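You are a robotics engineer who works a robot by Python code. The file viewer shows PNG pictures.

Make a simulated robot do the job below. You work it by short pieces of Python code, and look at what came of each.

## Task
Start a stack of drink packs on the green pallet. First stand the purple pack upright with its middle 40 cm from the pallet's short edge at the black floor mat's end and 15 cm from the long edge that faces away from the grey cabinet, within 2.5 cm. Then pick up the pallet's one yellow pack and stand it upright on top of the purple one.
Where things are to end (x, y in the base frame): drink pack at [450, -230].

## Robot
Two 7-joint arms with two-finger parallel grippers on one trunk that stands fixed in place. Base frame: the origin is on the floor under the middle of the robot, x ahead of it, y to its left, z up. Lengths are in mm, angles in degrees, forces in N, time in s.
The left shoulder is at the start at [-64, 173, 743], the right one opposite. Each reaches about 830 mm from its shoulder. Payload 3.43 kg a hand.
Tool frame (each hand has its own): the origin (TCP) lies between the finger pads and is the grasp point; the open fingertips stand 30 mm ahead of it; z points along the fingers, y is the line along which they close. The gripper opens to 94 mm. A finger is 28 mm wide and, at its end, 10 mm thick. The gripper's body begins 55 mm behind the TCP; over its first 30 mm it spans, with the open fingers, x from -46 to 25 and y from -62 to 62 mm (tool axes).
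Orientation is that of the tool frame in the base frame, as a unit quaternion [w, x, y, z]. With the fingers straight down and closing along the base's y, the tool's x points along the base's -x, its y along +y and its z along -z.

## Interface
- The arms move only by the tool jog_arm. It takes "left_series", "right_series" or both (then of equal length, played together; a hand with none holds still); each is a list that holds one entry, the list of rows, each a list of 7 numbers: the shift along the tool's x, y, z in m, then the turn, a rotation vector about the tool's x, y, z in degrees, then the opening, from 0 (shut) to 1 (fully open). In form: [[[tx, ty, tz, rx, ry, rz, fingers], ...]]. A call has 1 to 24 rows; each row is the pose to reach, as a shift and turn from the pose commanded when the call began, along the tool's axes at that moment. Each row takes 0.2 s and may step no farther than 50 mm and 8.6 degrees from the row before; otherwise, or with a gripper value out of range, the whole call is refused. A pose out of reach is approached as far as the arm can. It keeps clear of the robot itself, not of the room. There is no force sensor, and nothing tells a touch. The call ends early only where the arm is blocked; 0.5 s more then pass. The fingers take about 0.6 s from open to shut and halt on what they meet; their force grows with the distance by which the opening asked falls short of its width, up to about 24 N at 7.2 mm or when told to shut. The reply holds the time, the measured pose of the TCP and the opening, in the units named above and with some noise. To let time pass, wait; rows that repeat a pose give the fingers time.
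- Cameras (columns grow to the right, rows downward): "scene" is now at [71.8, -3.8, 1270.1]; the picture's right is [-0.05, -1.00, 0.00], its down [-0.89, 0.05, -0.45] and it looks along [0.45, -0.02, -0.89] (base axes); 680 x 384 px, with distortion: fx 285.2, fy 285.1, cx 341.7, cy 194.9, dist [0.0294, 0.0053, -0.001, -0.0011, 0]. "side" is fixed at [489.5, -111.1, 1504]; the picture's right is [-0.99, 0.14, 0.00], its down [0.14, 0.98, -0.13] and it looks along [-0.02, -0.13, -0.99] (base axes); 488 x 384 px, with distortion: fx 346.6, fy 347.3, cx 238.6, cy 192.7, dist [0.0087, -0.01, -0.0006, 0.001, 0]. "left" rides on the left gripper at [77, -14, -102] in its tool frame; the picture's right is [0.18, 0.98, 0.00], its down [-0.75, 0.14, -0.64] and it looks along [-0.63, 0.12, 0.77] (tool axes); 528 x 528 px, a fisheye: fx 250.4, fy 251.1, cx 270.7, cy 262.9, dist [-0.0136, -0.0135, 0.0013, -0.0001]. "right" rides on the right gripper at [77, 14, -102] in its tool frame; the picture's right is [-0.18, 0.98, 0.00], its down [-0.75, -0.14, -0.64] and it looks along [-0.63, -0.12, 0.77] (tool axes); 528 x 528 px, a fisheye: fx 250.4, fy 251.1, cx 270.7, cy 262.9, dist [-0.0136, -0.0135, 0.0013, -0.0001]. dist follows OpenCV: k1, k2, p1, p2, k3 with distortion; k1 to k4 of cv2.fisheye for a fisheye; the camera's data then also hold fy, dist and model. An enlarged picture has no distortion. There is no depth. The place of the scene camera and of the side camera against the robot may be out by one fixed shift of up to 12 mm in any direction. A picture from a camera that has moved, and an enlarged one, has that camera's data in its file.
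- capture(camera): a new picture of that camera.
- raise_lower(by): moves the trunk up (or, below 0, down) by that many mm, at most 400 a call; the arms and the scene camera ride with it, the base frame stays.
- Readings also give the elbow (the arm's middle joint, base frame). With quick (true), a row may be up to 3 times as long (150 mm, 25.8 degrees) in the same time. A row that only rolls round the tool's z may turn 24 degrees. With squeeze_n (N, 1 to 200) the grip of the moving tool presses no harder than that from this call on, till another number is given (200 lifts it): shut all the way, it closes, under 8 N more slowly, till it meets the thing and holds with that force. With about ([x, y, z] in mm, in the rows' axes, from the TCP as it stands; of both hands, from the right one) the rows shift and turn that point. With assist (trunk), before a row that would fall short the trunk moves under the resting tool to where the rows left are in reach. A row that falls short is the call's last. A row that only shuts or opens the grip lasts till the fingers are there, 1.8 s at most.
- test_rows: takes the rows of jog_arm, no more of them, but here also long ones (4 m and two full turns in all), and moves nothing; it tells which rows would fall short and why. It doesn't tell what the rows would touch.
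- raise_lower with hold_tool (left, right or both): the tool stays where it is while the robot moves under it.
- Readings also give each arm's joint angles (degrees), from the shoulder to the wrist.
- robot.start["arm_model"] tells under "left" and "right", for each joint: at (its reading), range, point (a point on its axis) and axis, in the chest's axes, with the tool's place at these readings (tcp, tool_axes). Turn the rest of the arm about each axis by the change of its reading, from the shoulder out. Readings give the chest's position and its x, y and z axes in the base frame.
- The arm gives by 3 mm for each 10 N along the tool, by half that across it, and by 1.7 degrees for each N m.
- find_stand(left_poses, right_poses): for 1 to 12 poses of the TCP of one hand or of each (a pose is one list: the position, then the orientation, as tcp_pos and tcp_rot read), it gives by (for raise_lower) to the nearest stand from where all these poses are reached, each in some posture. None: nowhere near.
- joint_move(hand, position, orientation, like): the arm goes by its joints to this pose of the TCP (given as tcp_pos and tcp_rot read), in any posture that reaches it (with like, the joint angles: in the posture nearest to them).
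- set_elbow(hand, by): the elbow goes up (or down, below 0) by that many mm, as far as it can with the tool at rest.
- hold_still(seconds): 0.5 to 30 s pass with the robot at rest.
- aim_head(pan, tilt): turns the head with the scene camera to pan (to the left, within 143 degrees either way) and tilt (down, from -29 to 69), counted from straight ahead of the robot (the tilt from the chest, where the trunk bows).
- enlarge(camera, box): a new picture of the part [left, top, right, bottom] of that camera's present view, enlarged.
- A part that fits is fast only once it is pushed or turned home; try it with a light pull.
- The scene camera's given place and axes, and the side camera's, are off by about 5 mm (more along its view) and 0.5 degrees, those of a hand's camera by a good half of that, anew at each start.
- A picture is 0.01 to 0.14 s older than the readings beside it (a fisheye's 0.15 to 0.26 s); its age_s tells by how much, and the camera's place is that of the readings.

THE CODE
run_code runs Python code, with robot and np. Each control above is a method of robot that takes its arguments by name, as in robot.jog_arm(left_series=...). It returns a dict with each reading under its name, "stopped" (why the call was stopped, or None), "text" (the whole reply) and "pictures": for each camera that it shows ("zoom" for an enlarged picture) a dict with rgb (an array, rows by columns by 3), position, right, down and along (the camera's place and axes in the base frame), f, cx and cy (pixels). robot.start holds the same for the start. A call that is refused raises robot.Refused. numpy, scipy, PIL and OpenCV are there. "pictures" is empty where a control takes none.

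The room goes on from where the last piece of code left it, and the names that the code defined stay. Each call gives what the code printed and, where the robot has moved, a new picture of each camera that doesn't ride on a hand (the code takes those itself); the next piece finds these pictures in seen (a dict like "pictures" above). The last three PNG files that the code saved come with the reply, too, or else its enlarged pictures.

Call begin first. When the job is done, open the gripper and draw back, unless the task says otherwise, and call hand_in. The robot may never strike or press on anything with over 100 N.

Request:
begin()

```text
The code runs in /workdir/runs/start0.
t: 0.0
left_tcp_pos: [428.2, 49.7, 583.5]
left_tcp_rot: [0.0, 0.0, 1.0, 0.0]
left_gripper_width: 94.0
left_joint angles: [-25.2, 37.2, -7.4, 84.3, -23.5, 53.8, 30.3]
left_elbow: [196.5, 168.6, 940.0]
right_tcp_pos: [362.9, -302.4, 517.5]
right_tcp_rot: [0.0, 0.0, 1.0, 0.001]
right_gripper_width: 94.1
right_joint angles: [5.2, 25.8, -9.3, 102.0, -20.3, 35.5, -0.5]
right_elbow: [162.3, -288.0, 947.1]
trunk travel left (down, up): [-25.0, 310.0]
chest position: [-93.0, 1.0, 752.0]
chest axes: [[0.9701, 0.0, -0.2427], [0.0, 1.0, 0.0], [0.2427, 0.0, 0.9701]]
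head pan, tilt: [-3.1, 63.1]
at 0 s; pictures: scene, side
```

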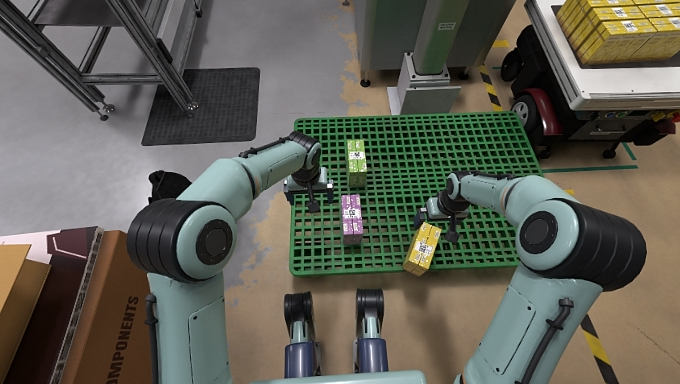

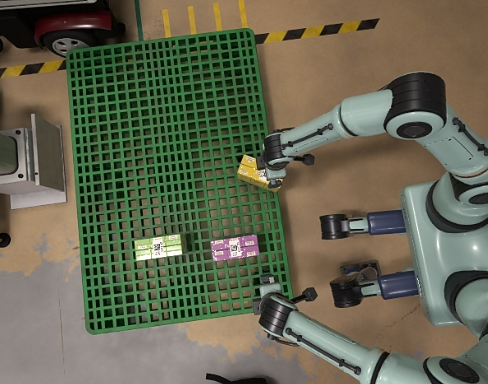

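```python
import json
print(robot.start.keys())
for k,v in robot.start['pictures'].items():
    print(k,{a:b for a,b in v.items() if a!='rgb'})
print(robot.start['arm_model'])
r=robot.enlarge(camera='scene',box=[280,100,560,290])
print(r['text'])
print({a:b for a,b in r['pictures']['zoom'].items() if a!='rgb'})
r=robot.enlarge(camera='side',box=[50,10,320,350])
r=robot.enlarge(camera='side',box=[190,140,310,280])
```

```text
dict_keys(['stopped', 'text', 't', 'left_tcp_pos', 'left_tcp_rot', 'left_gripper_width', 'left_joint angles', 'left_elbow', 'right_tcp_pos', 'right_tcp_rot', 'right_gripper_width', 'right_joint angles', 'right_elbow', 'trunk travel left (down, up)', 'chest position', 'chest axes', 'head pan, tilt', 'pictures', 'arm_model'])
scene {'position': array([  71.8,   -3.8, 1270.1]), 'right': array([-0.0543, -0.9985,  0.    ]), 'down': array([-0.8903,  0.0484, -0.4529]), 'along': array([ 0.4522, -0.0246, -0.8916]), 'f': 285.2, 'cx': 341.7, 'cy': 194.9, 'fy': 285.1, 'dist': array([ 0.0294,  0.0053, -0.001 , -0.0011,  0.    ]), 'model': 'radial', 'age_s': 0.019}
right {'position': array([ 285.9, -287. ,  619.7]), 'right': array([1.823e-01, 9.832e-01, 1.000e-04]), 'down': array([ 0.7541, -0.1399,  0.6417]), 'along': array([ 0.6309, -0.117 , -0.7669]), 'f': 250.4, 'cx': 270.7, 'cy': 262.9, 'fy': 251.1, 'dist': array([-0.0136, -0.0135,  0.0013, -0.0001]), 'model': 'fisheye', 'age_s': 0.181}
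left {'position': array([348.2,  35.7, 685.6]), 'right': array([-0.1845,  0.9828, -0.    ]), 'down': array([0.7526, 0.1414, 0.6431]), 'along': array([ 0.632 ,  0.1186, -0.7658]), 'f': 250.4, 'cx': 270.7, 'cy': 262.9, 'fy': 251.1, 'dist': array([-0.0136, -0.0135,  0.0013, -0.0001]), 'model': 'fisheye', 'age_s': 0.238}
side {'position': array([ 489.5, -111.1, 1504. ]), 'right': array([-0.9897,  0.1429,  0.    ]), 'down': array([ 0.1417,  0.9813, -0.1301]), 'along': array([-0.0186, -0.1288, -0.9915]), 'f': 346.6, 'cx': 238.6, 'cy': 192.7, 'fy': 347.3, 'dist': array([ 0.0087, -0.01  , -0.0006,  0.001 ,  0.    ]), 'model': 'radial', 'age_s': 0.05}
{'left': {'at': [-25.17, 37.22, -7.39, 84.32, -23.51, 53.83, 30.25], 'range': [[-129.0, 129.0], [-84.0, 118.0], [-147.0, 147.0], [2.0, 147.0], [-164.0, 164.0], [-115.0, 115.0], [-172.0, 172.0]], 'point': [[30.0, 119.2, -148.5], [30.0, 173.4, 0.0], [83.0, 176.5, 80.9], [233.8, 168.9, 252.3], [328.5, 132.8, 245.1], [494.4, 50.5, 163.5], [511.4, 50.5, 95.6]], 'axis': [[0.0, 0.3429, 0.9394], [0.4253, 0.8502, -0.3104], [-0.5475, -0.0314, -0.8362], [0.3291, 0.9107, -0.2496], [-0.8198, 0.4067, 0.4032], [0.4888, 0.8638, 0.1224], [-0.2429, 0.0, 0.9701]], 'slides': [False, False, False, False, False, False, False], 'tcp': [544.2, 50.5, -35.3], 'tool_axes': [[-0.9701, 0.0, -0.2429], [0.0, 1.0, 0.0], [0.2429, 0.0, -0.9701]]}, 'right': {'at': [5.16, 25.78, -9.29, 102.03, -20.34, 35.52, -0.51], 'range': [[-129.0, 129.0], [-84.0, 118.0], [-147.0, 147.0], [2.0, 147.0], [-164.0, 164.0], [-115.0, 115.0], [-172.0, 172.0]], 'point': [[30.0, -119.2, -148.5], [30.0, -173.4, 0.0], [71.9, -206.9, 80.5], [200.6, -287.6, 251.2], [294.5, -300.7, 214.7], [448.6, -301.7, 83.4], [465.5, -301.7, 15.5]], 'axis': [[0.0, 0.3429, -0.9394], [0.0899, 0.9356, 0.3415], [0.4332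, -0.3455, 0.8325], [0.2334, 0.9351, 0.2666], [0.7612, -0.0051, -0.6486], [0.0085, 1.0, 0.0022], [0.2428, 0.0001, -0.9701]], 'slides': [False, False, False, False, False, False, False], 'tcp': [498.3, -301.7, -115.4], 'tool_axes': [[-0.9701, -0.0001, -0.2428], [-0.0001, 1.0, 0.0], [0.2428, 0.0001, -0.9701]]}}
2.03 times; it has an f, cx and cy of its own
{'position': array([  71.8,   -3.8, 1270.1]), 'right': array([-0.0543, -0.9985,  0.    ]), 'down': array([-0.8903,  0.0484, -0.4529]), 'along': array([ 0.4522, -0.0246, -0.8916]), 'f': 580.3, 'cx': 184.0, 'cy': 192.0, 'age_s': 0.019}
at 0 s; pictures: 002_zoom.png, 003_zoom.png, 004_zoom.png
```

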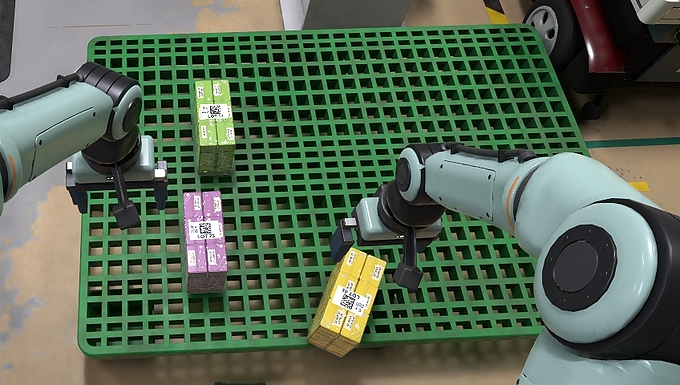

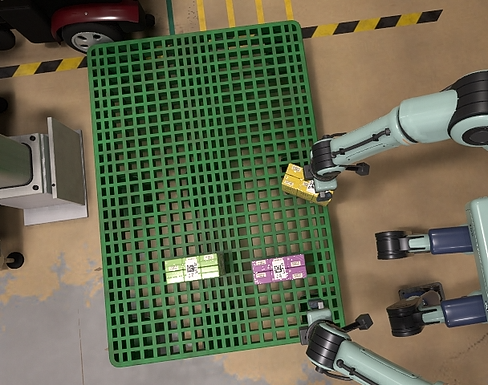

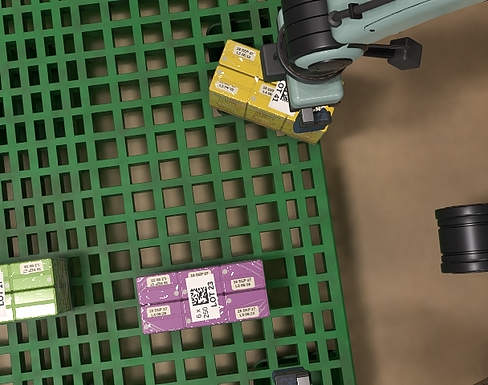

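```python
import cv2
from PIL import Image
from scipy.spatial.transform import Rotation as Rot
def save(p,name,scale=1):
    im=Image.fromarray(np.asarray(p['rgb'] if isinstance(p,dict) else p).astype(np.uint8))
    if scale!=1: im=im.resize((int(im.width*scale),int(im.height*scale)),Image.LANCZOS)
    im.save(name)
def Kof(p): return np.array([[p['f'],0,p['cx']],[0,p.get('fy',p['f']),p['cy']],[0,0,1.]])
def Rof(p): return np.array([p['right'],p['down'],p['along']],float).T
def ray(p,uv):
    uv=np.array(uv,float).reshape(-1,1,2)
    m=p.get('model')
    if m=='fisheye': n=cv2.fisheye.undistortPoints(uv,Kof(p),np.array(p['dist'],float))
    elif m=='radial': n=cv2.undistortPoints(uv,Kof(p),np.array(p['dist'],float))
    else: n=cv2.undistortPoints(uv,Kof(p),np.zeros(5))
    n=n.reshape(-1,2); d=np.c_[n,np.ones(len(n))]@Rof(p).T
    return d/np.linalg.norm(d,axis=1,keepdims=True)
def onz(p,uv,z):
    d=ray(p,uv); o=np.array(p['position'],float)
    return o+d*((z-o[2])/d[:,2])[:,None]
def proj(p,X):
    X=np.array(X,float).reshape(-1,3); c=(X-np.array(p['position']))@Rof(p)
    m=p.get('model')
    if m=='fisheye': return cv2.fisheye.projectPoints(c.reshape(-1,1,3),np.zeros(3),np.zeros(3),Kof(p),np.array(p['dist'],float))[0].reshape(-1,2)
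    return cv2.projectPoints(c,np.zeros(3),np.zeros(3),Kof(p),np.array(p['dist'],float) if m=='radial' else np.zeros(5))[0].reshape(-1,2)
def tri(obs):
    A=np.zeros((3,3));b=np.zeros(3);L=[]
    for p,uv in obs:
        d=ray(p,uv)[0];o=np.array(p['position'],float);M=np.eye(3)-np.outer(d,d);A+=M;b+=M@o;L.append((M,o))
    X=np.linalg.solve(A,b)
    return X,[round(float(np.linalg.norm(M@(X-o))),1) for M,o in L]
np.set_printoptions(precision=1,suppress=True)
P0=robot.start['pictures']
save(P0['left'],'l.png',1.7);save(P0['right'],'r.png',1.7)
sc=P0['scene'];sd=P0['side']
for a,b in [((292,118),(89,335)),((517,111),(68,47)),((289,276),(294,309))]:
    print(tri([(sc,a),(sd,b)]))
print(tri([(sc,(352,213)),(sd,(235,248))]))
print(tri([(sc,(357,155)),(sd,(158,247))]))
```

```text
(array([1105.7,  182.1,  129.9]), [14.7, 14.7])
(array([1096.6, -996.4,  119.5]), [14.5, 14.5])
(array([313.6, 194.1,  92.1]), [1.8, 1.8])
(array([508.4, -73.3, 246.6]), [5.6, 5.6])
(array([ 782.4, -115.5,  242.2]), [6.4, 6.4])
at 0 s; pictures: l.png, r.png
```

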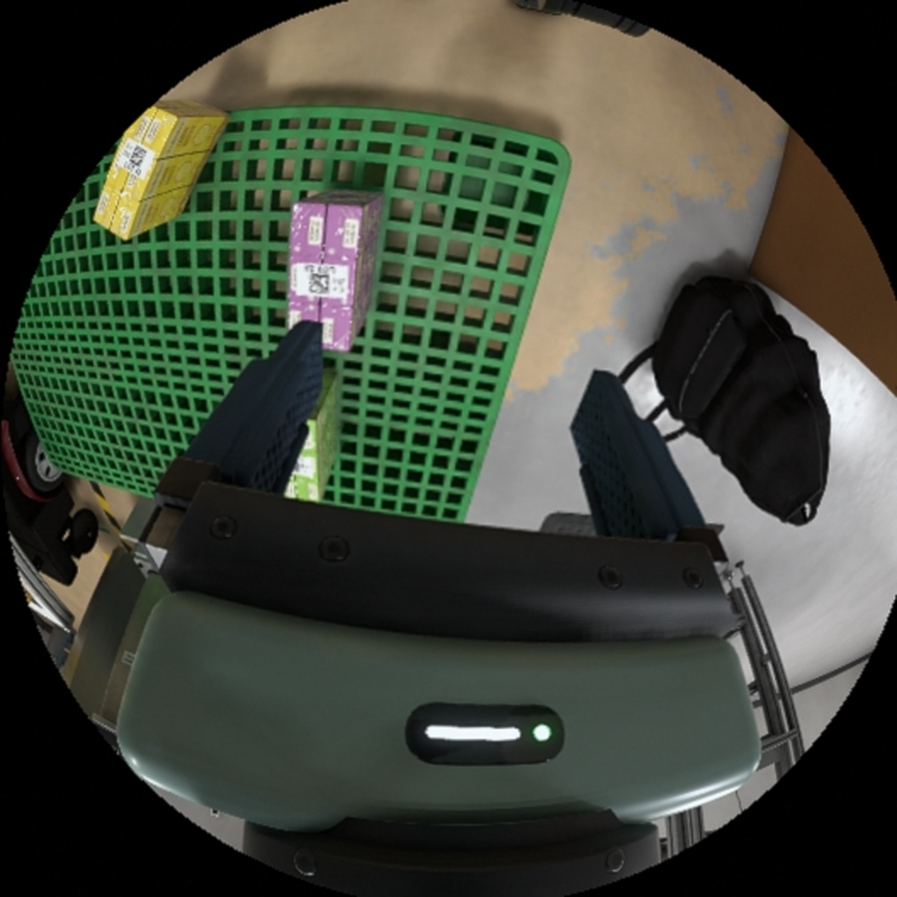

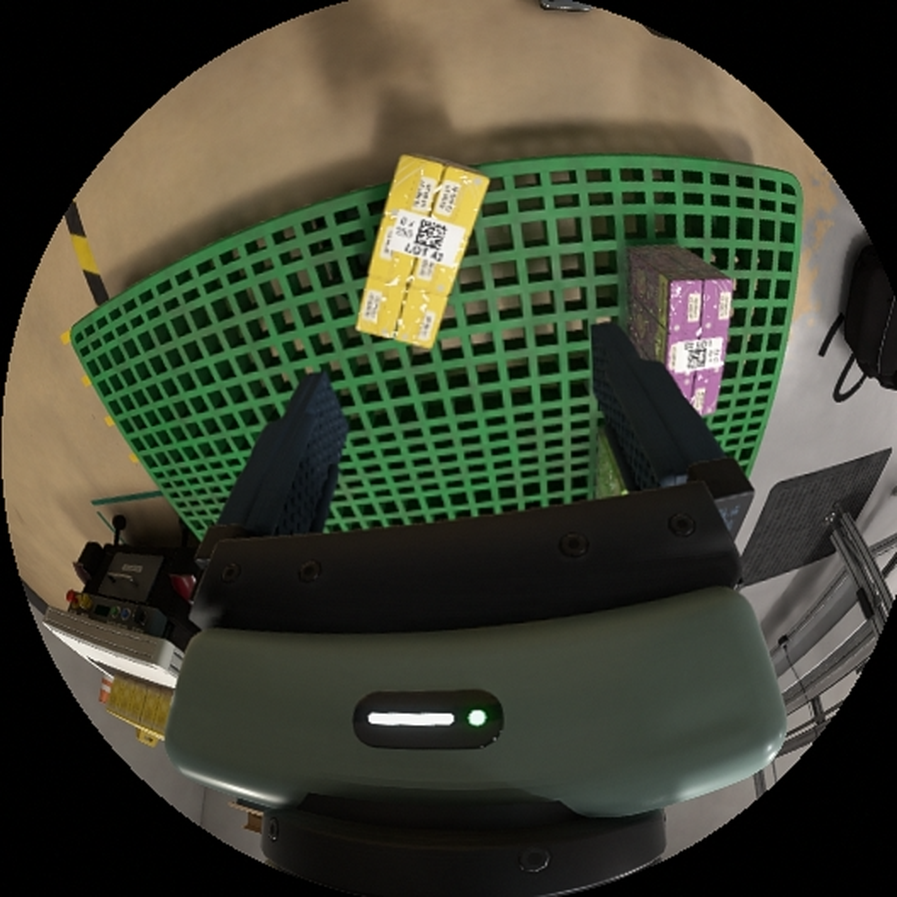

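```python
Z={}
Z['rY']=robot.enlarge(camera='right',box=[180,70,320,220])['pictures']['zoom']
Z['lP']=robot.enlarge(camera='left',box=[140,90,260,220])['pictures']['zoom']
Z['rP']=robot.enlarge(camera='right',box=[345,130,465,260])['pictures']['zoom']
for k in Z: save(Z[k],k+'.png',1.5); print(Z[k]['rgb'].shape)
```

```text
(528, 528, 3)
(528, 528, 3)
(528, 528, 3)
at 0 s; pictures: rY.png, lP.png, rP.png
```

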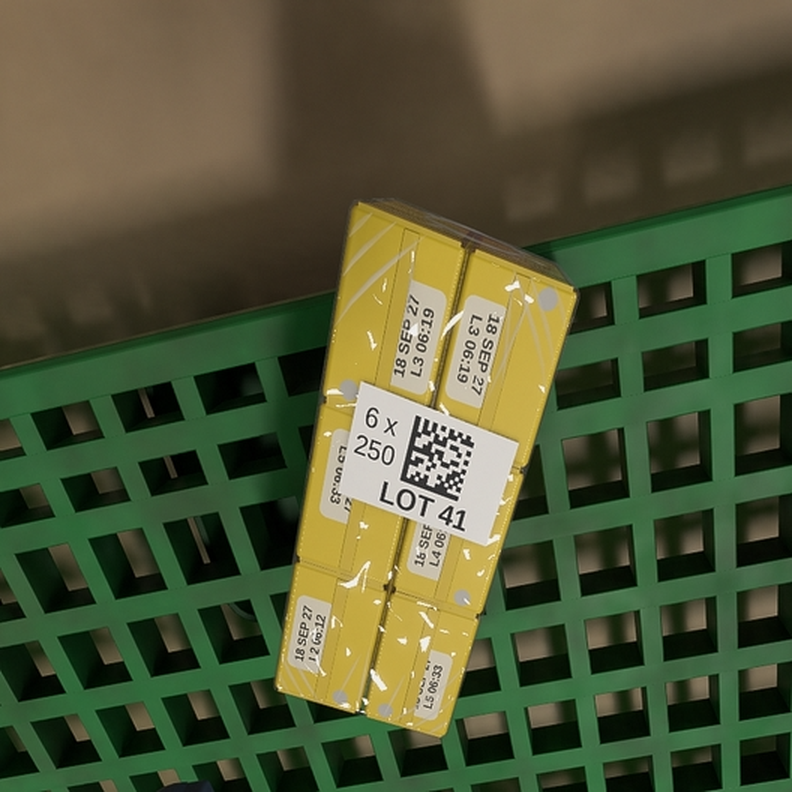

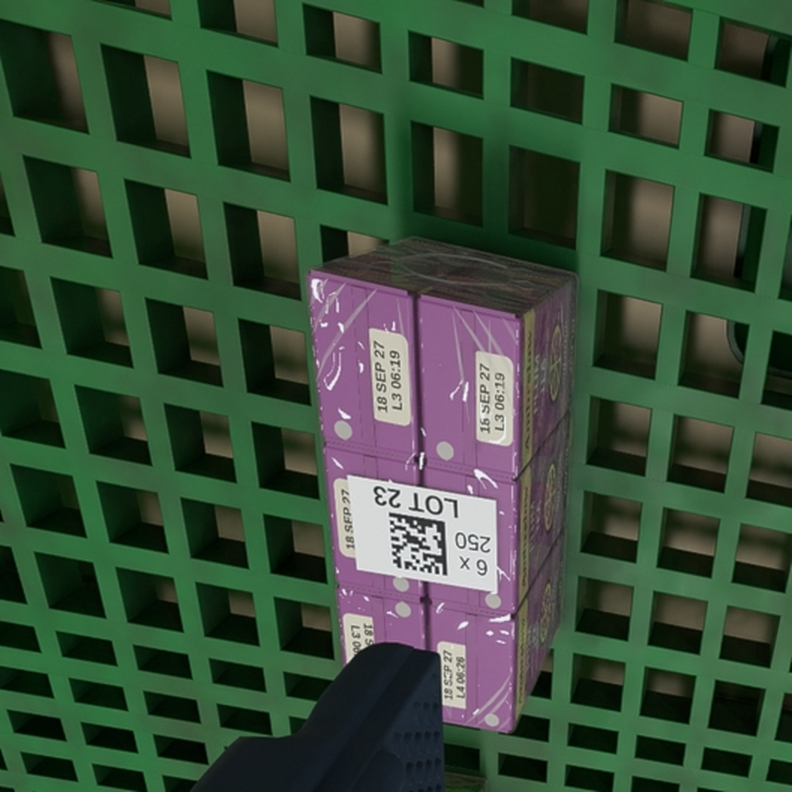

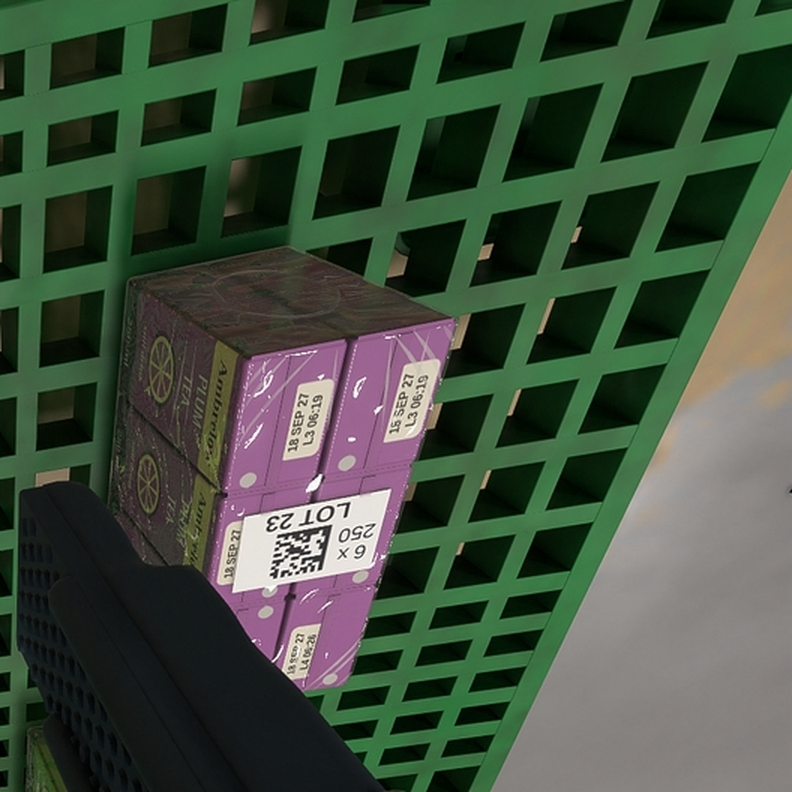

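```python
def s(uv,k=1.5): return ((uv[0]+.5)/k-.5,(uv[1]+.5)/k-.5)
for a,b in [((309,270),(243,356)),((520,317),(456,319)),((513,733),(345,686)),((343,430),(246,480)),((445,451),(346,464)),((492,600),(360,576)),((491,721),(332,678))]:
    print(tri([(Z['lP'],s(a)),(Z['rP'],s(b))]))
# pallet near-left hole corners etc
Z['lC']=robot.enlarge(camera='left',box=[260,50,350,140])['pictures']['zoom']
Z['rC']=robot.enlarge(camera='right',box=[410,75,490,155])['pictures']['zoom']
Z['lY']=robot.enlarge(camera='left',box=[45,50,145,150])['pictures']['zoom']
for k in ['lC','rC','lY']: save(Z[k],k+'.png',1.5)
```

```text
(array([ 416. , -117.3,  269.2]), [0.2, 0.2])
(array([416.3, -45.6, 270.7]), [0.1, 0.1])
(array([577.4, -45.4, 272. ]), [0.3, 0.3])
(array([ 464.1, -109.3,  272.4]), [0.0, 0.0])
(array([464.3, -72.1, 272.7]), [0.0, 0.0])
(array([517.3, -54.4, 273.4]), [0.5, 0.5])
(array([570.6, -54.2, 274.7]), [1.3, 1.3])
at 0 s; pictures: lC.png, rC.png, lY.png
```

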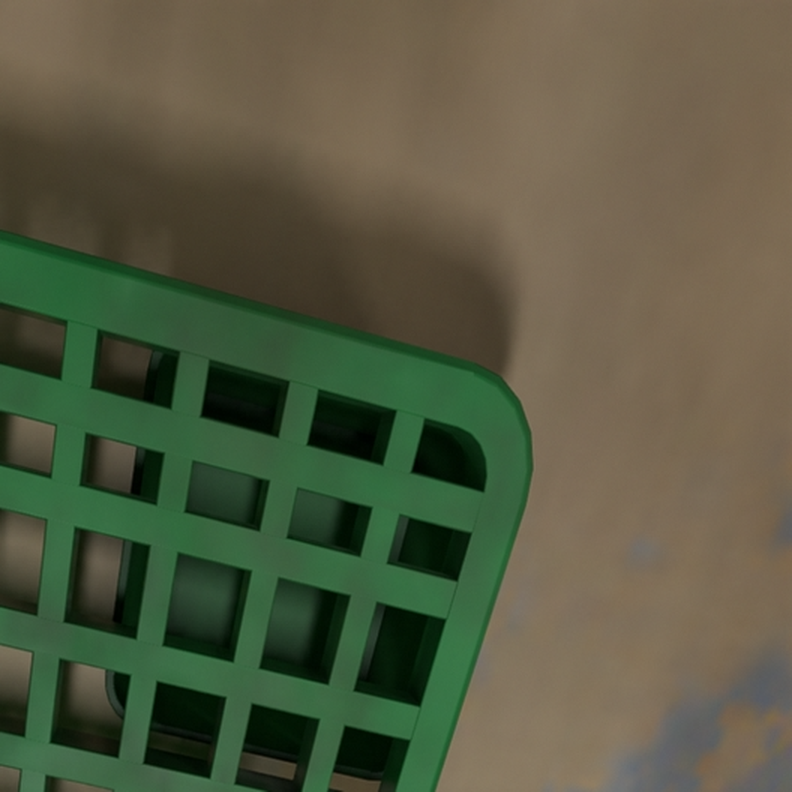

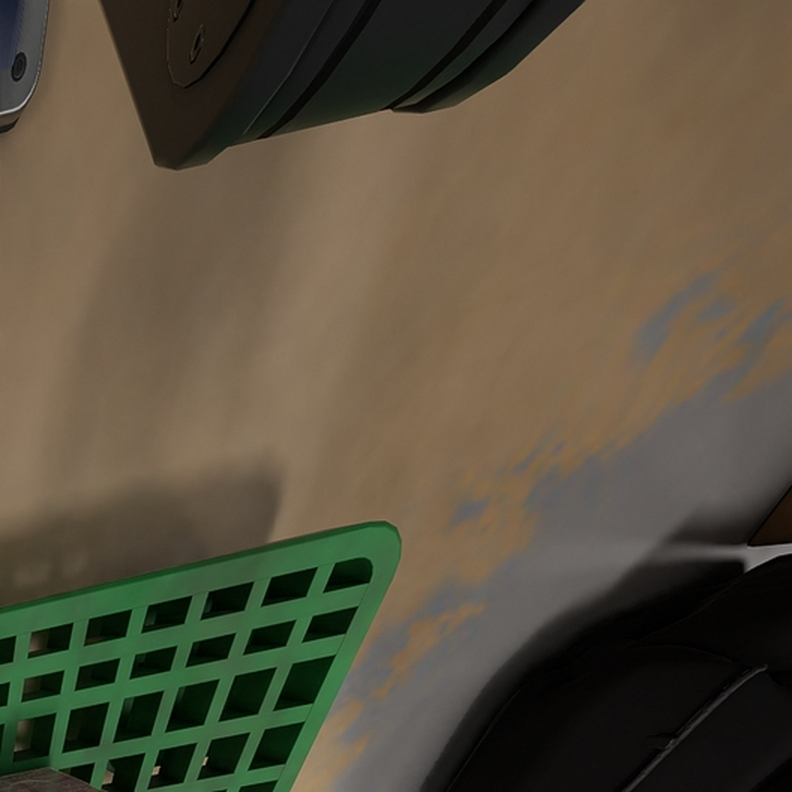

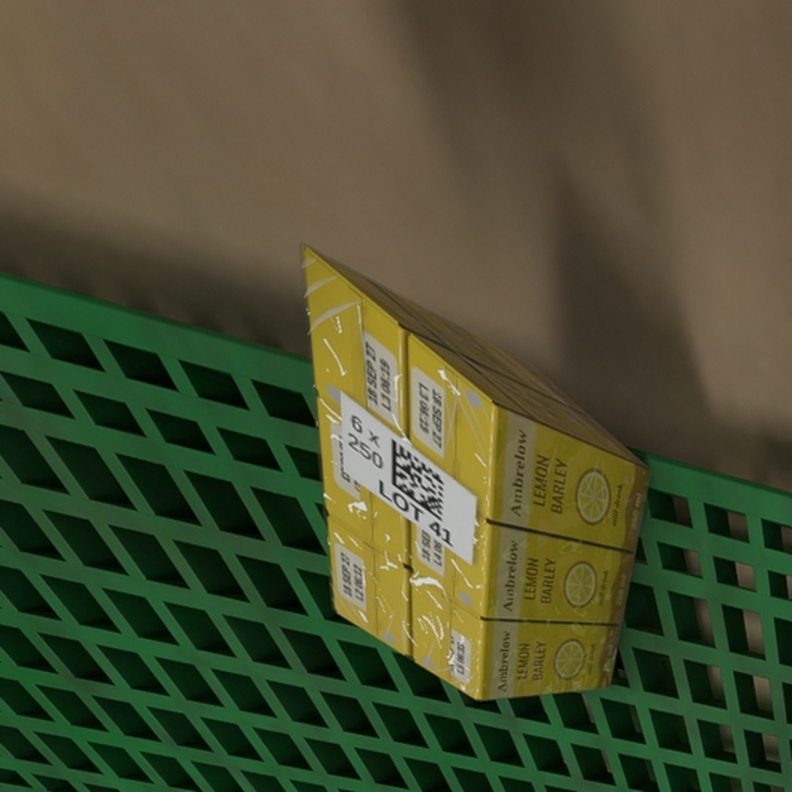

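```python
print('yellow')
for a,b in [((302,245),(354,202)),((497,405),(578,290)),((481,699),(444,737)),((334,606),(276,689)),((473,399),(548,299)),((466,599),(462,598)),((389,637),(341,697)),((428,661),(385,711)),((335,393),(348,387))]:
    print(tri([(Z['lY'],s(a)),(Z['rY'],s(b))]))
print('pallet')
for a,b in [((412,472),(324,592)),((484,491),(370,581)),((307,443),(262,606)),((382,464),(308,596)),((355,691),(274,709)),((419,705),(313,701)),((445,619),(335,655))]:
    print(tri([(Z['lC'],s(a)),(Z['rC'],s(b))]))
for z in (135,140,145):
    print(z)
    print(onz(Z['lC'],[s(u) for u in [(0,232),(200,287),(470,362),(531,470),(490,620),(438,790)]],z))
    print(onz(Z['rC'],[s(u) for u in [(0,606),(200,563),(365,523),(400,560),(350,670),(292,790)]],z))
    print(onz(Z['lY'],[s(u) for u in [(648,468),(610,686)]],z),onz(Z['lP'],[s(u) for u in [(578,273),(413,238)]],z),onz(Z['rP'],[s(u) for u in [(128,279),(291,246)]],z))
```

```text
yellow
(array([ 276.6, -330.6,  273.4]), [1.9, 1.9])
(array([ 310.2, -267.8,  272.4]), [1.5, 1.5])
(array([ 449.8, -342.7,  275.2]), [1.8, 1.8])
(array([ 414.8, -403.4,  278. ]), [2.7, 2.7])
(array([ 310.6, -277.5,  274.3]), [1.5, 1.5])
(array([ 395.5, -323.3,  275.7]), [1.3, 1.3])
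(array([ 424. , -379.3,  277.9]), [1.5, 1.5])
(array([ 433.3, -363.6,  277. ]), [1.8, 1.8])
(array([ 321.6, -345.9,  274.3]), [1.8, 1.8])
pallet
(array([336.7, 126.5, 141.3]), [0.8, 0.8])
(array([336.6, 155.1, 141.5]), [1.2, 1.2])
(array([336.3,  85.4, 142.8]), [0.4, 0.4])
(array([336.6, 114.4, 143.7]), [0.7, 0.7])
(array([407.6, 126. , 141.3]), [1.5, 1.5])
(array([407.4, 153.6, 141.7]), [1.6, 1.6])
(array([377.7, 154. , 142. ]), [1.0, 1.0])
135
[[302.5 -31.8 135. ]
 [303.1  38.3 135. ]
 [304.  138.1 135. ]
 [328.5 171.5 135. ]
 [375.9 173.4 135. ]
 [439.1 173.6 135. ]]
[[301.6 -97.8 135. ]
 [303.8  37.6 135. ]
 [303.1 140.1 135. ]
 [327.8 175.4 135. ]
 [390.5 177.6 135. ]
 [476.9 177.5 135. ]]
[[ 307.  -275.4  135. ]
 [ 450.3 -351.9  135. ]] [[ 416.3  -46.6  135. ]
 [ 416.9 -119.6  135. ]] [[ 419.1 -113.3  135. ]
 [ 418.6  -39.   135. ]]
140
[[302.9 -31.2 140. ]
 [303.5  38.3 140. ]
 [304.4 137.2 140. ]
 [328.6 170.3 140. ]
 [375.7 172.2 140. ]
 [438.2 172.3 140. ]]
[[301.4 -99.7 140. ]
 [303.6  34.3 140. ]
 [302.9 135.7 140. ]
 [327.4 170.6 140. ]
 [389.4 172.8 140. ]
 [475.  172.7 140. ]]
[[ 307.4 -272.6  140. ]
 [ 449.4 -348.4  140. ]] [[ 415.7  -45.8  140. ]
 [ 416.3 -118.2  140. ]] [[ 417.7 -115.1  140. ]
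 [ 417.3  -41.5  140. ]]
145
[[303.4 -30.6 145. ]
 [303.9  38.2 145. ]
 [304.8 136.3 145. ]
 [328.8 169.1 145. ]
 [375.4 170.9 145. ]
 [437.4 171.1 145. ]]
[[ 301.3 -101.7  145. ]
 [ 303.4   30.9  145. ]
 [ 302.8  131.3  145. ]
 [ 327.   165.8  145. ]
 [ 388.3  168.   145. ]
 [ 473.   168.   145. ]]
[[ 307.8 -269.8  145. ]
 [ 448.5 -344.9  145. ]] [[ 415.1  -45.1  145. ]
 [ 415.7 -116.8  145. ]] [[ 416.3 -116.9  145. ]
 [ 415.9  -44.1  145. ]]
at 0 s; pictures: none, as the robot has not moved
```

```python
def q2R(q): return Rot.from_quat([q[1],q[2],q[3],q[0]])
def R2q(R): q=R.as_quat(); return [q[3],q[0],q[1],q[2]]
DOWN=q2R([0,0,1,0])
def yawR(a): return Rot.from_euler('z',a,degrees=True)*DOWN
cmd={h:dict(p=np.array(robot.start[h+'_tcp_pos'],float),R=q2R(robot.start[h+'_tcp_rot']),g=1.0) for h in ('left','right')}
last=robot.start
def mkrows(h,p=None,R=None,g=None,step=30,astep=6,hold=0,smooth=True):
    c=cmd[h]; p=c['p'] if p is None else np.array(p,float); R=c['R'] if R is None else R; g=c['g'] if g is None else g
    d=c['R'].inv().apply(p-c['p']); rv=(c['R'].inv()*R).as_rotvec(degrees=True)
    n=max(np.linalg.norm(d)/step,np.linalg.norm(rv)/astep)
    if smooth: n*=1.5
    n=int(min(24-hold,max(1,np.ceil(n))))
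    rows=[]
    for i in range(1,n+1):
        t=i/n
        if smooth: t=t*t*(3-2*t)
        rows.append([*map(float,d*t/1000),*map(float,rv*t),float(g)])
    rows+= [rows[-1]]*hold
    return rows,dict(p=p,R=R,g=g)
def show(r,h):
    R=q2R(r[h+'_tcp_rot'])
    print(h,'t',r['t'],'pos',np.array(r[h+'_tcp_pos']),'cmd',cmd[h]['p'],'rpy',(R*DOWN.inv()).as_euler('xyz',degrees=True),'w',r[h+'_gripper_width'],'stopped',r['stopped'],'joints',r[h+'_joint angles'])
def mv(h,p=None,R=None,g=None,step=30,astep=6,hold=0,smooth=True,**kw):
    global last
    rows,new=mkrows(h,p,R,g,step,astep,hold,smooth)
    r=robot.jog_arm(**{h+'_series':[rows]},**kw); last=r
    cmd[h]=new; show(r,h)
    if r['stopped'] or np.linalg.norm(np.array(r[h+'_tcp_pos'])-new['p'])>12: print(r['text'])
    return r
for h,ps in [('right',[([497,-81,237],0),([450,-230,237],0),([363,-336,237],-28),([450,-230,420],0),([363,-336,420],-28)])]:
    print(robot.find_stand(right_poses=[list(map(float,p))+list(map(float,R2q(yawR(a)))) for p,a in ps])['text'])
r=mv('left',[428,190,583.5])
print(r['text'])
rows,_=mkrows('right',[497,-81,400],yawR(0))
print(robot.test_rows(right_series=[rows])['text'])
```

```text
by: None
left t 2.1 pos [425.6 189.4 583.8] cmd [428.  190.  583.5] rpy [0. 0. 0.] w 94.0 stopped None joints [-10.9, 28.7, -8.3, 89.3, -21.4, 50.9, 13.5]
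t: 2.1
left_tcp_pos: [425.6, 189.4, 583.8]
left_tcp_rot: [0.0, 0.0, 1.0, 0.0]
left_gripper_width: 94.0
left_joint angles: [-10.9, 28.7, -8.3, 89.3, -21.4, 50.9, 13.5]
left_elbow: [178.0, 236.9, 948.7]
right_tcp_pos: [362.9, -302.3, 517.5]
right_tcp_rot: [0.0, 0.0, 1.0, 0.001]
right_gripper_width: 94.1
right_joint angles: [5.2, 25.8, -9.3, 102.0, -20.3, 35.5, -0.5]
right_elbow: [162.3, -288.0, 947.1]
left joints allow a turn about the tool's z of: [200.0, -210.0]
trunk travel left (down, up): [-25.0, 310.0]
chest position: [-93.0, 1.0, 752.0]
chest axes: [[0.9701, 0.0, -0.2426], [0.0, 1.0, 0.0], [0.2426, 0.0, 0.9701]]
head pan, tilt: [-3.1, 63.1]
every row is in reach
at 2 s; pictures: scene, side
```

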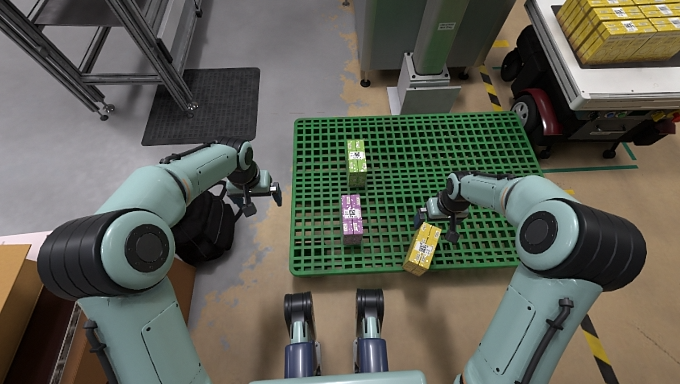

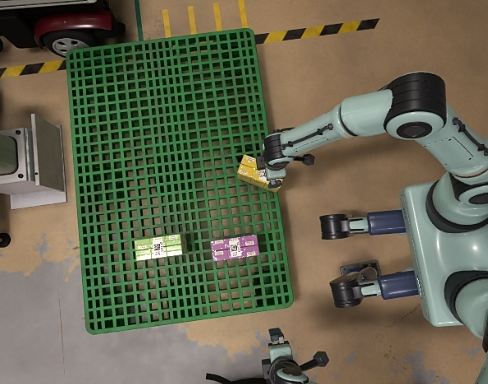

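```python
def pose(p,a): return list(map(float,p))+list(map(float,R2q(yawR(a) if np.isscalar(a) else a)))
for p,a in [([497,-81,237],0),([450,-230,237],0),([363,-336,237],-28),([450,-230,420],0),([363,-336,420],-28)]:
    print(p,a,robot.find_stand(right_poses=[pose(p,a)])['text'])
    rows,_=mkrows('right',p,yawR(a))
    print('   ',robot.test_rows(right_series=[rows])['text'])
print(robot.find_stand(left_poses=[pose([497,-81,237],0)])['text'])
```

```text
[497, -81, 237] 0 by: None
    right hand would fall short: row 18, 19, 20 (row 18: the arm is stretched; short by 14.0 mm and 0.0 degrees; no clear posture reaches the last pose from here; it does with the tool turned by [0.0, -30.0, 0.0] degrees about the base axes; with assist the robot looks for a place from which the rows are in reach)
[450, -230, 237] 0 by: None
    every row is in reach
[363, -336, 237] -28 by: 0.0
    every row is in reach
[450, -230, 420] 0 by: 0.0
    every row is in reach
[363, -336, 420] -28 by: 0.0
    every row is in reach
by: None
at 2 s; pictures: scene, side
```

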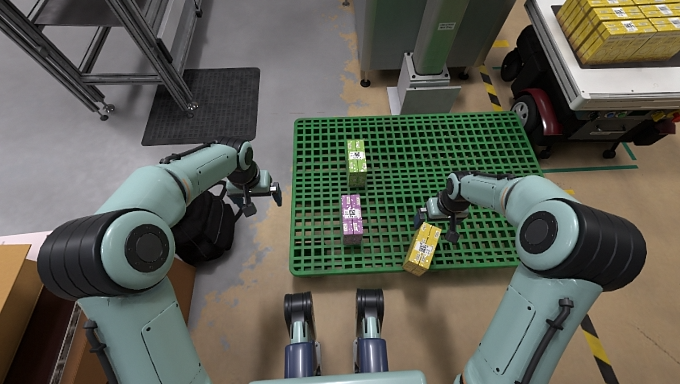

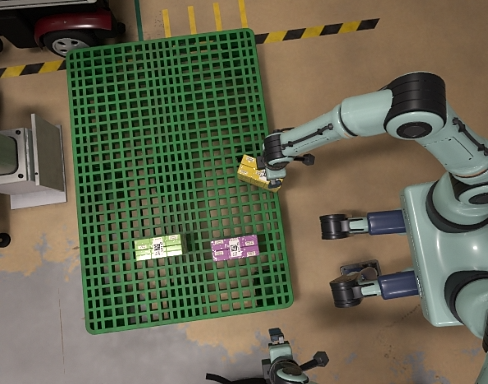

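```python
r=robot.raise_lower(by=-25); print(r['text']); last=r
def sync(r):
    for h in ('left','right'):
        cmd[h]['p']=np.array(r[h+'_tcp_pos'],float); cmd[h]['R']=q2R(r[h+'_tcp_rot'])
sync(r)
def tR(yaw,tilt): return Rot.from_euler('z',yaw,degrees=True)*Rot.from_euler('y',-tilt,degrees=True)*DOWN
for t in (0,10,15,20,25):
  for p in ([497,-81,240],[497,-81,225],[450,-230,230]):
    rows,_=mkrows('right',p,tR(0,t))
    print(t,p,robot.find_stand(right_poses=[pose(p,tR(0,t))])['text'],robot.test_rows(right_series=[rows])['text'][:130])
```

```text
t: 3.1
left_tcp_pos: [425.7, 190.0, 559.7]
left_tcp_rot: [0.0, 0.0, 1.0, 0.0]
left_gripper_width: 94.0
left_joint angles: [-11.5, 29.2, -9.7, 90.1, -20.7, 49.5, 13.1]
left_elbow: [181.0, 234.5, 934.2]
right_tcp_pos: [362.0, -301.3, 493.2]
right_tcp_rot: [0.0, 0.0, 1.0, 0.001]
right_gripper_width: 94.1
right_joint angles: [4.0, 26.5, -11.3, 102.8, -19.1, 33.9, -1.5]
right_elbow: [172.7, -284.3, 927.3]
trunk travel left (down, up): [0.0, 335.0]
chest position: [-88.4, -0.8, 733.3]
chest axes: [[0.9702, 0.0, -0.2425], [0.0, 1.0, 0.0], [0.2425, 0.0, 0.9702]]
head pan, tilt: [-3.1, 63.1]
0 [497, -81, 240] by: None right hand would fall short: row 18, 19 (row 18: the arm is stretched; short by 6.0 mm and 0.0 degrees; no clear posture reaches t
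0 [497, -81, 225] by: None right hand would fall short: row 17, 18, 19 (row 17: the arm is stretched; short by 7.0 mm and 0.0 degrees; no clear posture reach
0 [450, -230, 230] by: 0.0 every row is in reach
10 [497, -81, 240] by: None every row is in reach
10 [497, -81, 225] by: None every row is in reach
10 [450, -230, 230] by: 0.0 every row is in reach
15 [497, -81, 240] by: 0.0 every row is in reach
15 [497, -81, 225] by: None every row is in reach
15 [450, -230, 230] by: 0.0 every row is in reach
20 [497, -81, 240] by: 0.0 every row is in reach
20 [497, -81, 225] by: 0.0 every row is in reach
20 [450, -230, 230] by: 0.0 every row is in reach
25 [497, -81, 240] by: 0.0 every row is in reach
25 [497, -81, 225] by: 0.0 every row is in reach
25 [450, -230, 230] by: 0.0 every row is in reach
at 3 s; pictures: scene, side
```

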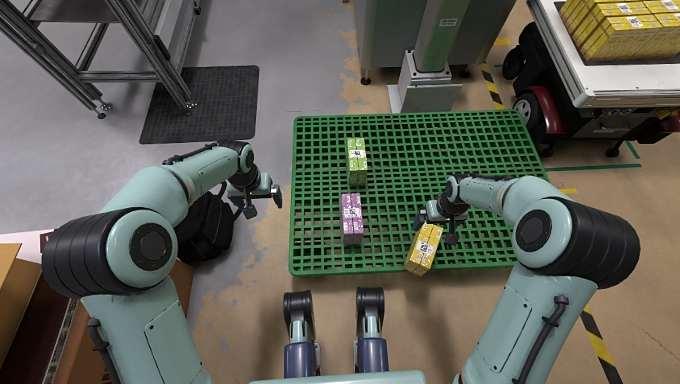

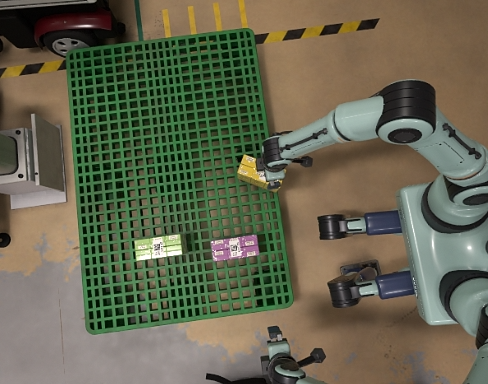

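```python
r=mv('right',[480,-81,350],tR(0,15),hold=2)
print(r['text'])
def cap(c): return robot.capture(camera=c)['pictures'][c]
a=cap('right');b=cap('left')
def overlay(p,pts,k=1.7,col=(255,0,0)):
    im=cv2.resize(np.ascontiguousarray(p['rgb']),None,fx=k,fy=k,interpolation=cv2.INTER_CUBIC)
    for u in proj(p,pts): cv2.circle(im,tuple(int(round((x+.5)*k-.5)) for x in u),3,col,-1)
    return im
PC=[[416,-117.5,272],[416,-45.5,272],[577.5,-45.5,272],[577.5,-117.5,272]]
save(overlay(a,PC),'r.png');save(overlay(b,PC),'l.png')
```

```text
right t 6.6 pos [479.5 -79.6 350.6] cmd [480. -81. 350.] rpy [ -0.1 -14.9   0. ] w 94.1 stopped None joints [-20.9, 64.0, -22.0, 78.1, -19.4, 15.6, 27.7]
t: 6.6
left_tcp_pos: [425.7, 190.1, 559.4]
left_tcp_rot: [0.0, 0.0, 1.0, 0.0]
left_gripper_width: 94.0
left_joint angles: [-11.5, 29.2, -9.7, 90.1, -20.7, 49.4, 13.1]
left_elbow: [181.0, 234.5, 934.2]
right_tcp_pos: [479.5, -79.6, 350.6]
right_tcp_rot: [0.13, 0.0, 0.992, -0.001]
right_gripper_width: 94.1
right_joint angles: [-20.9, 64.0, -22.0, 78.1, -19.4, 15.6, 27.7]
right_elbow: [252.4, -120.6, 789.7]
right joints allow a turn about the tool's z of: [210.0, -230.0]
trunk travel left (down, up): [0.0, 335.0]
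chest position: [-88.5, -0.8, 733.4]
chest axes: [[0.9702, 0.0, -0.2425], [0.0, 1.0, 0.0], [0.2425, 0.0, 0.9702]]
head pan, tilt: [-3.1, 63.1]
at 7 s; pictures: scene, side, r.png, l.png
```

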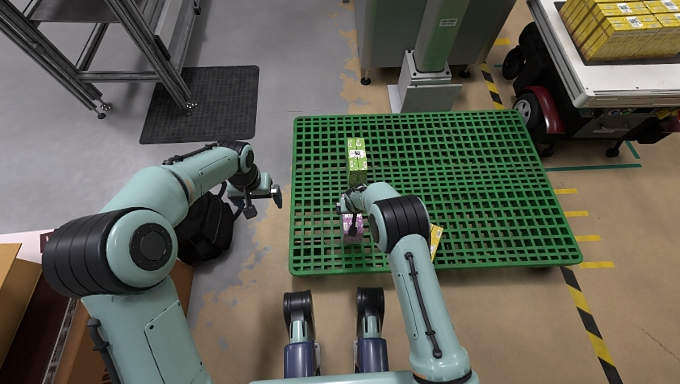

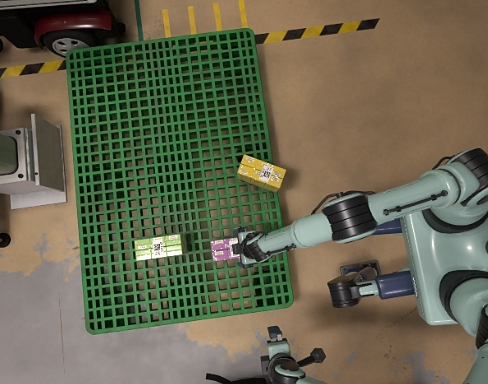

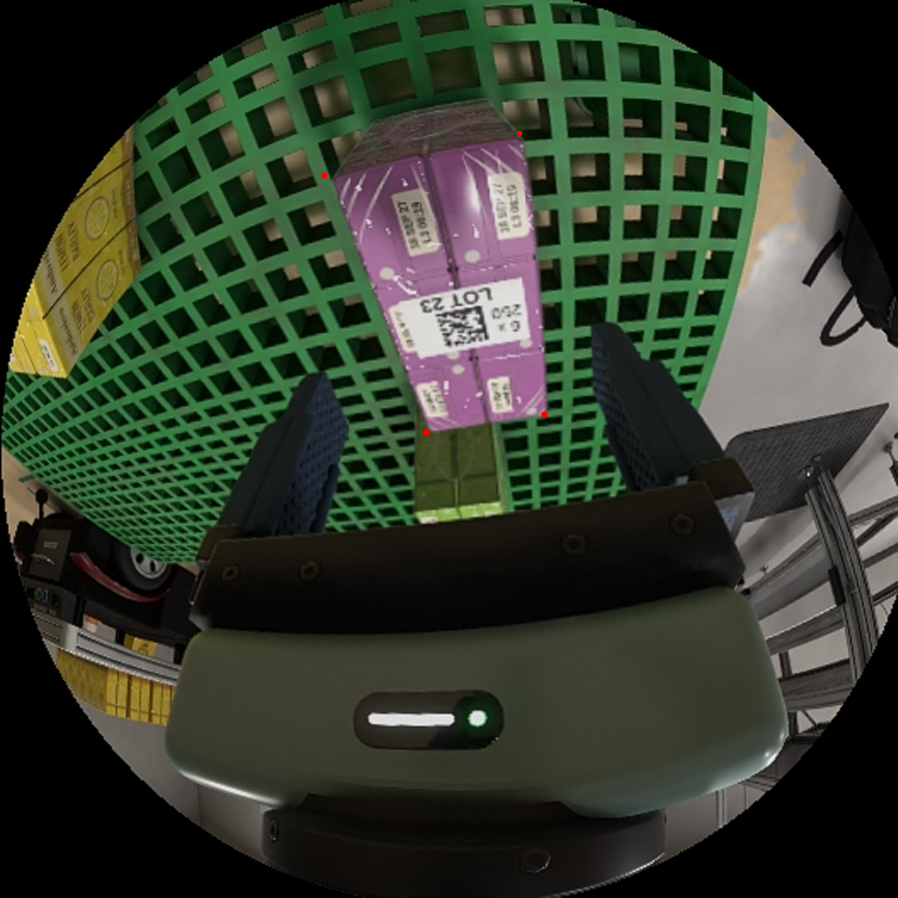

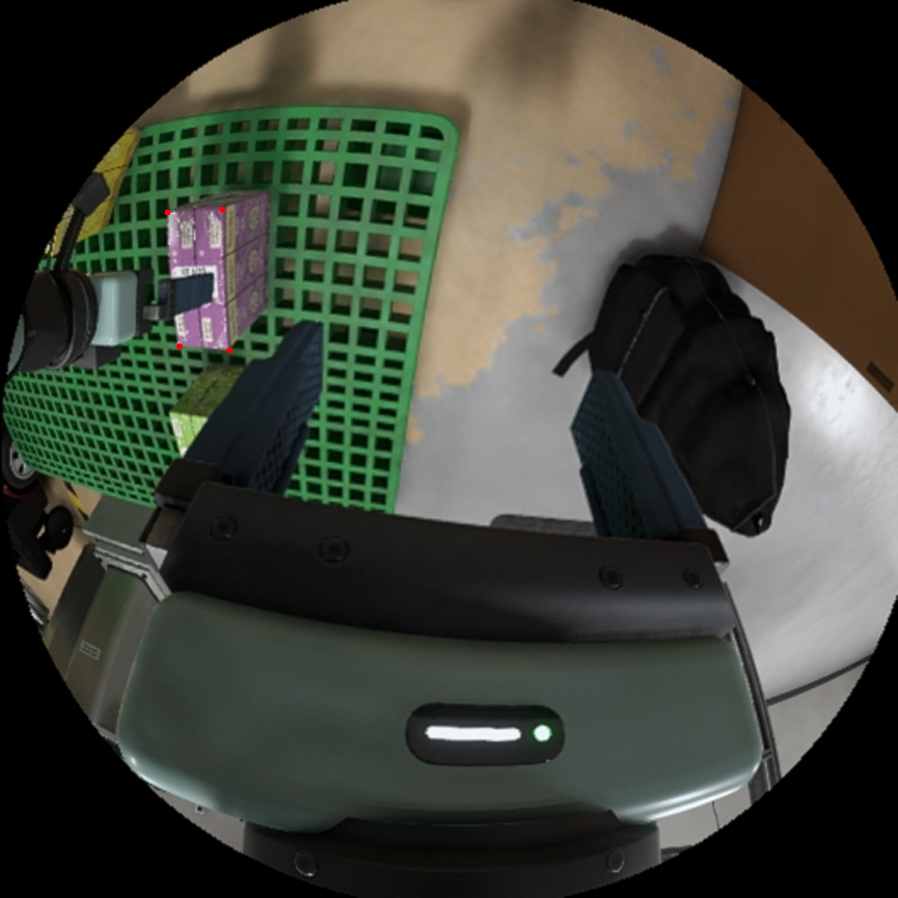

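```python
c=onz(a,[s(u,1.7) for u in [(333,177),(523,139),(546,415),(430,431)]],271);print(c,c.mean(0))
r=mv('right',[492,-81.5,305],step=20)
r=mv('right',[497,-81.5,240],step=15,hold=2)
a=cap('right');b=robot.enlarge(camera='left',box=[70,100,190,220])['pictures']['zoom']
save(a,'r.png',1.7);save(b,'l.png',1.5)
```

```text
[[ 418.4 -114.8  271. ]
 [ 418.9  -44.4  271. ]
 [ 579.6  -44.3  271. ]
 [ 578.4 -115.1  271. ]] [498.8 -79.6 271. ]
right t 7.9 pos [491.6 -82.8 305. ] cmd [492.  -81.5 305. ] rpy [ -0.1 -14.9   0. ] w 94.1 stopped None joints [-16.4, 72.1, -19.9, 67.5, -19.0, 17.2, 26.2]
right t 9.9 pos [498.  -82.6 239.8] cmd [497.  -81.5 240. ] rpy [ -0.1 -14.9   0. ] w 94.1 stopped None joints [-11.0, 84.2, -17.8, 51.5, -18.6, 19.9, 24.2]
at 10 s; pictures: scene, side, r.png, l.png
```

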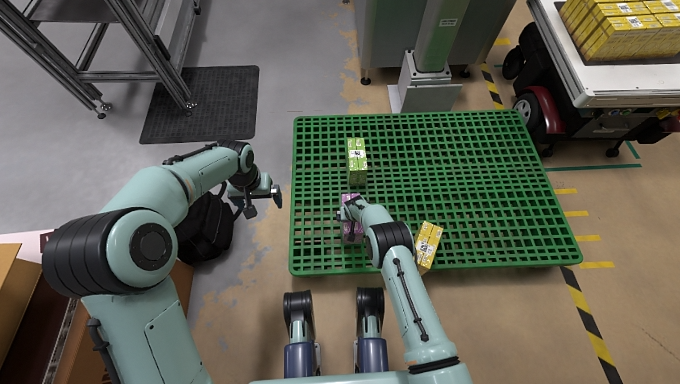

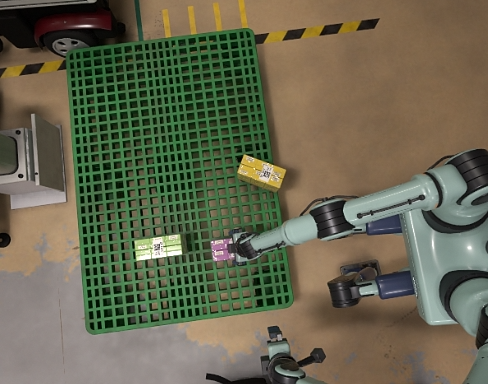

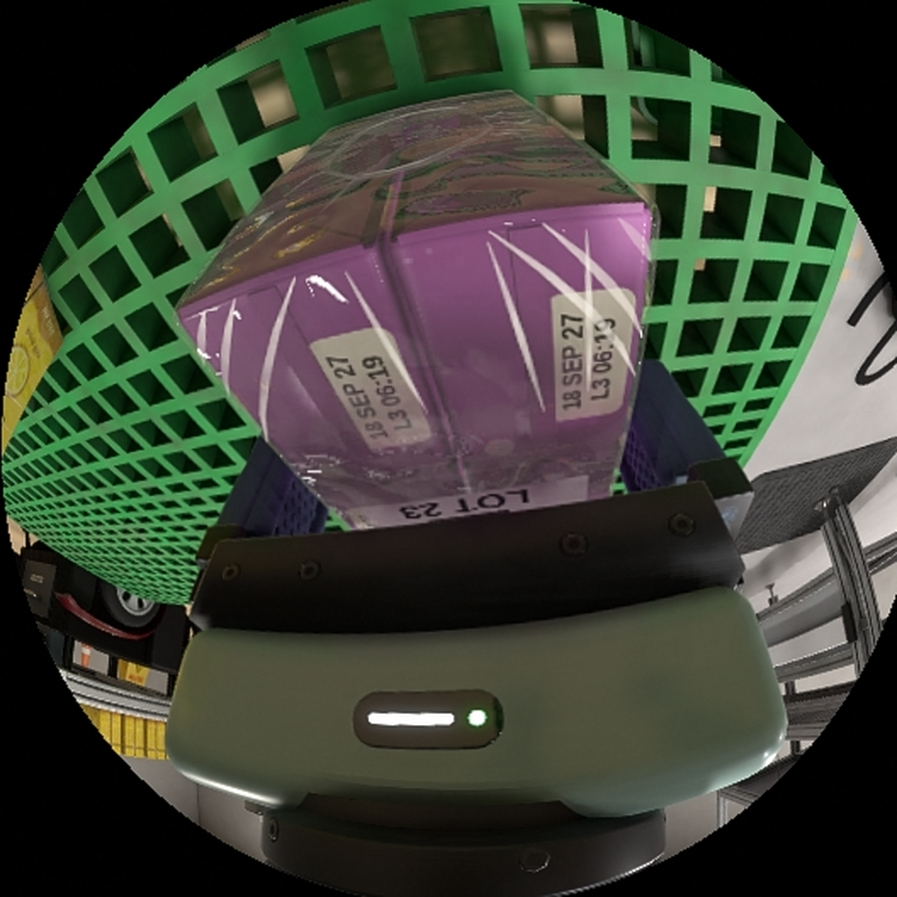

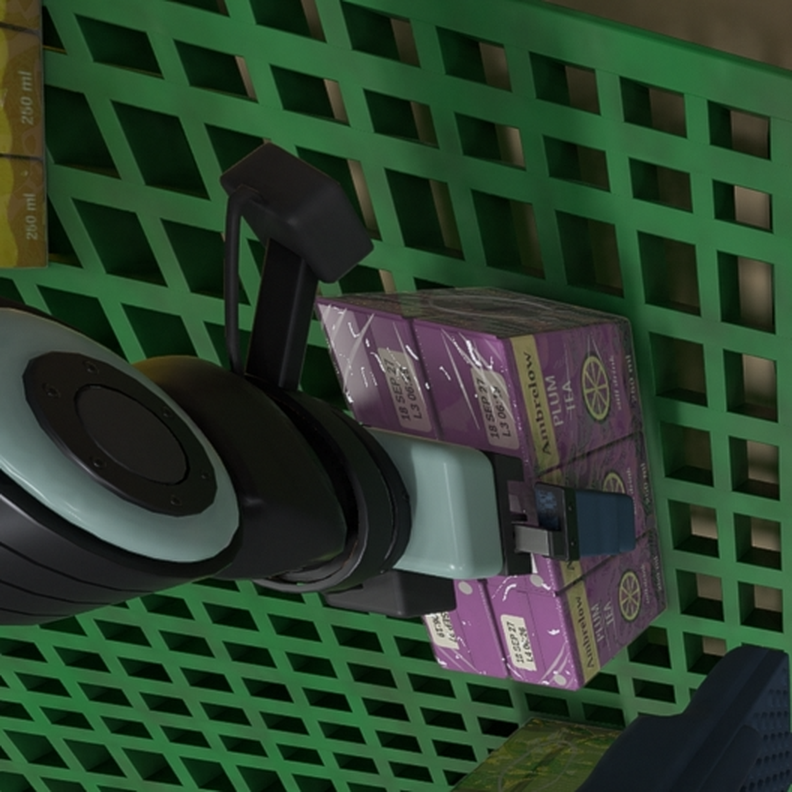

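```python
r=mv('right',[496,-79.5,240])
r=mv('right',g=0.0,hold=4)
a0=cap('right')
r=mv('right',[494,-79.5,275],step=8,hold=2)
a=cap('right');b=robot.enlarge(camera='left',box=[70,100,190,220])['pictures']['zoom']
save(np.hstack([a0['rgb'],a['rgb']]),'r.png',1.3);save(b,'l.png',1.5)
```

```text
right t 10.5 pos [497.6 -79.4 238.6] cmd [496.  -79.5 240. ] rpy [ -0.1 -15.1   0.1] w 94.1 stopped None joints [-11.4, 84.1, -18.0, 52.0, -18.5, 19.6, 24.5]
right t 11.8 pos [496.1 -80.6 239.6] cmd [496.  -79.5 240. ] rpy [ -0.1 -15.1   0. ] w 79.1 stopped None joints [-11.3, 83.9, -18.0, 52.3, -18.6, 19.4, 24.5]
right t 14.4 pos [494.7 -80.2 273.7] cmd [494.  -79.5 275. ] rpy [  0.1 -14.8  -0.1] w 79.0 stopped None joints [-14.1, 77.4, -18.9, 60.9, -18.4, 18.0, 25.3]
at 14 s; pictures: scene, side, r.png, l.png
```

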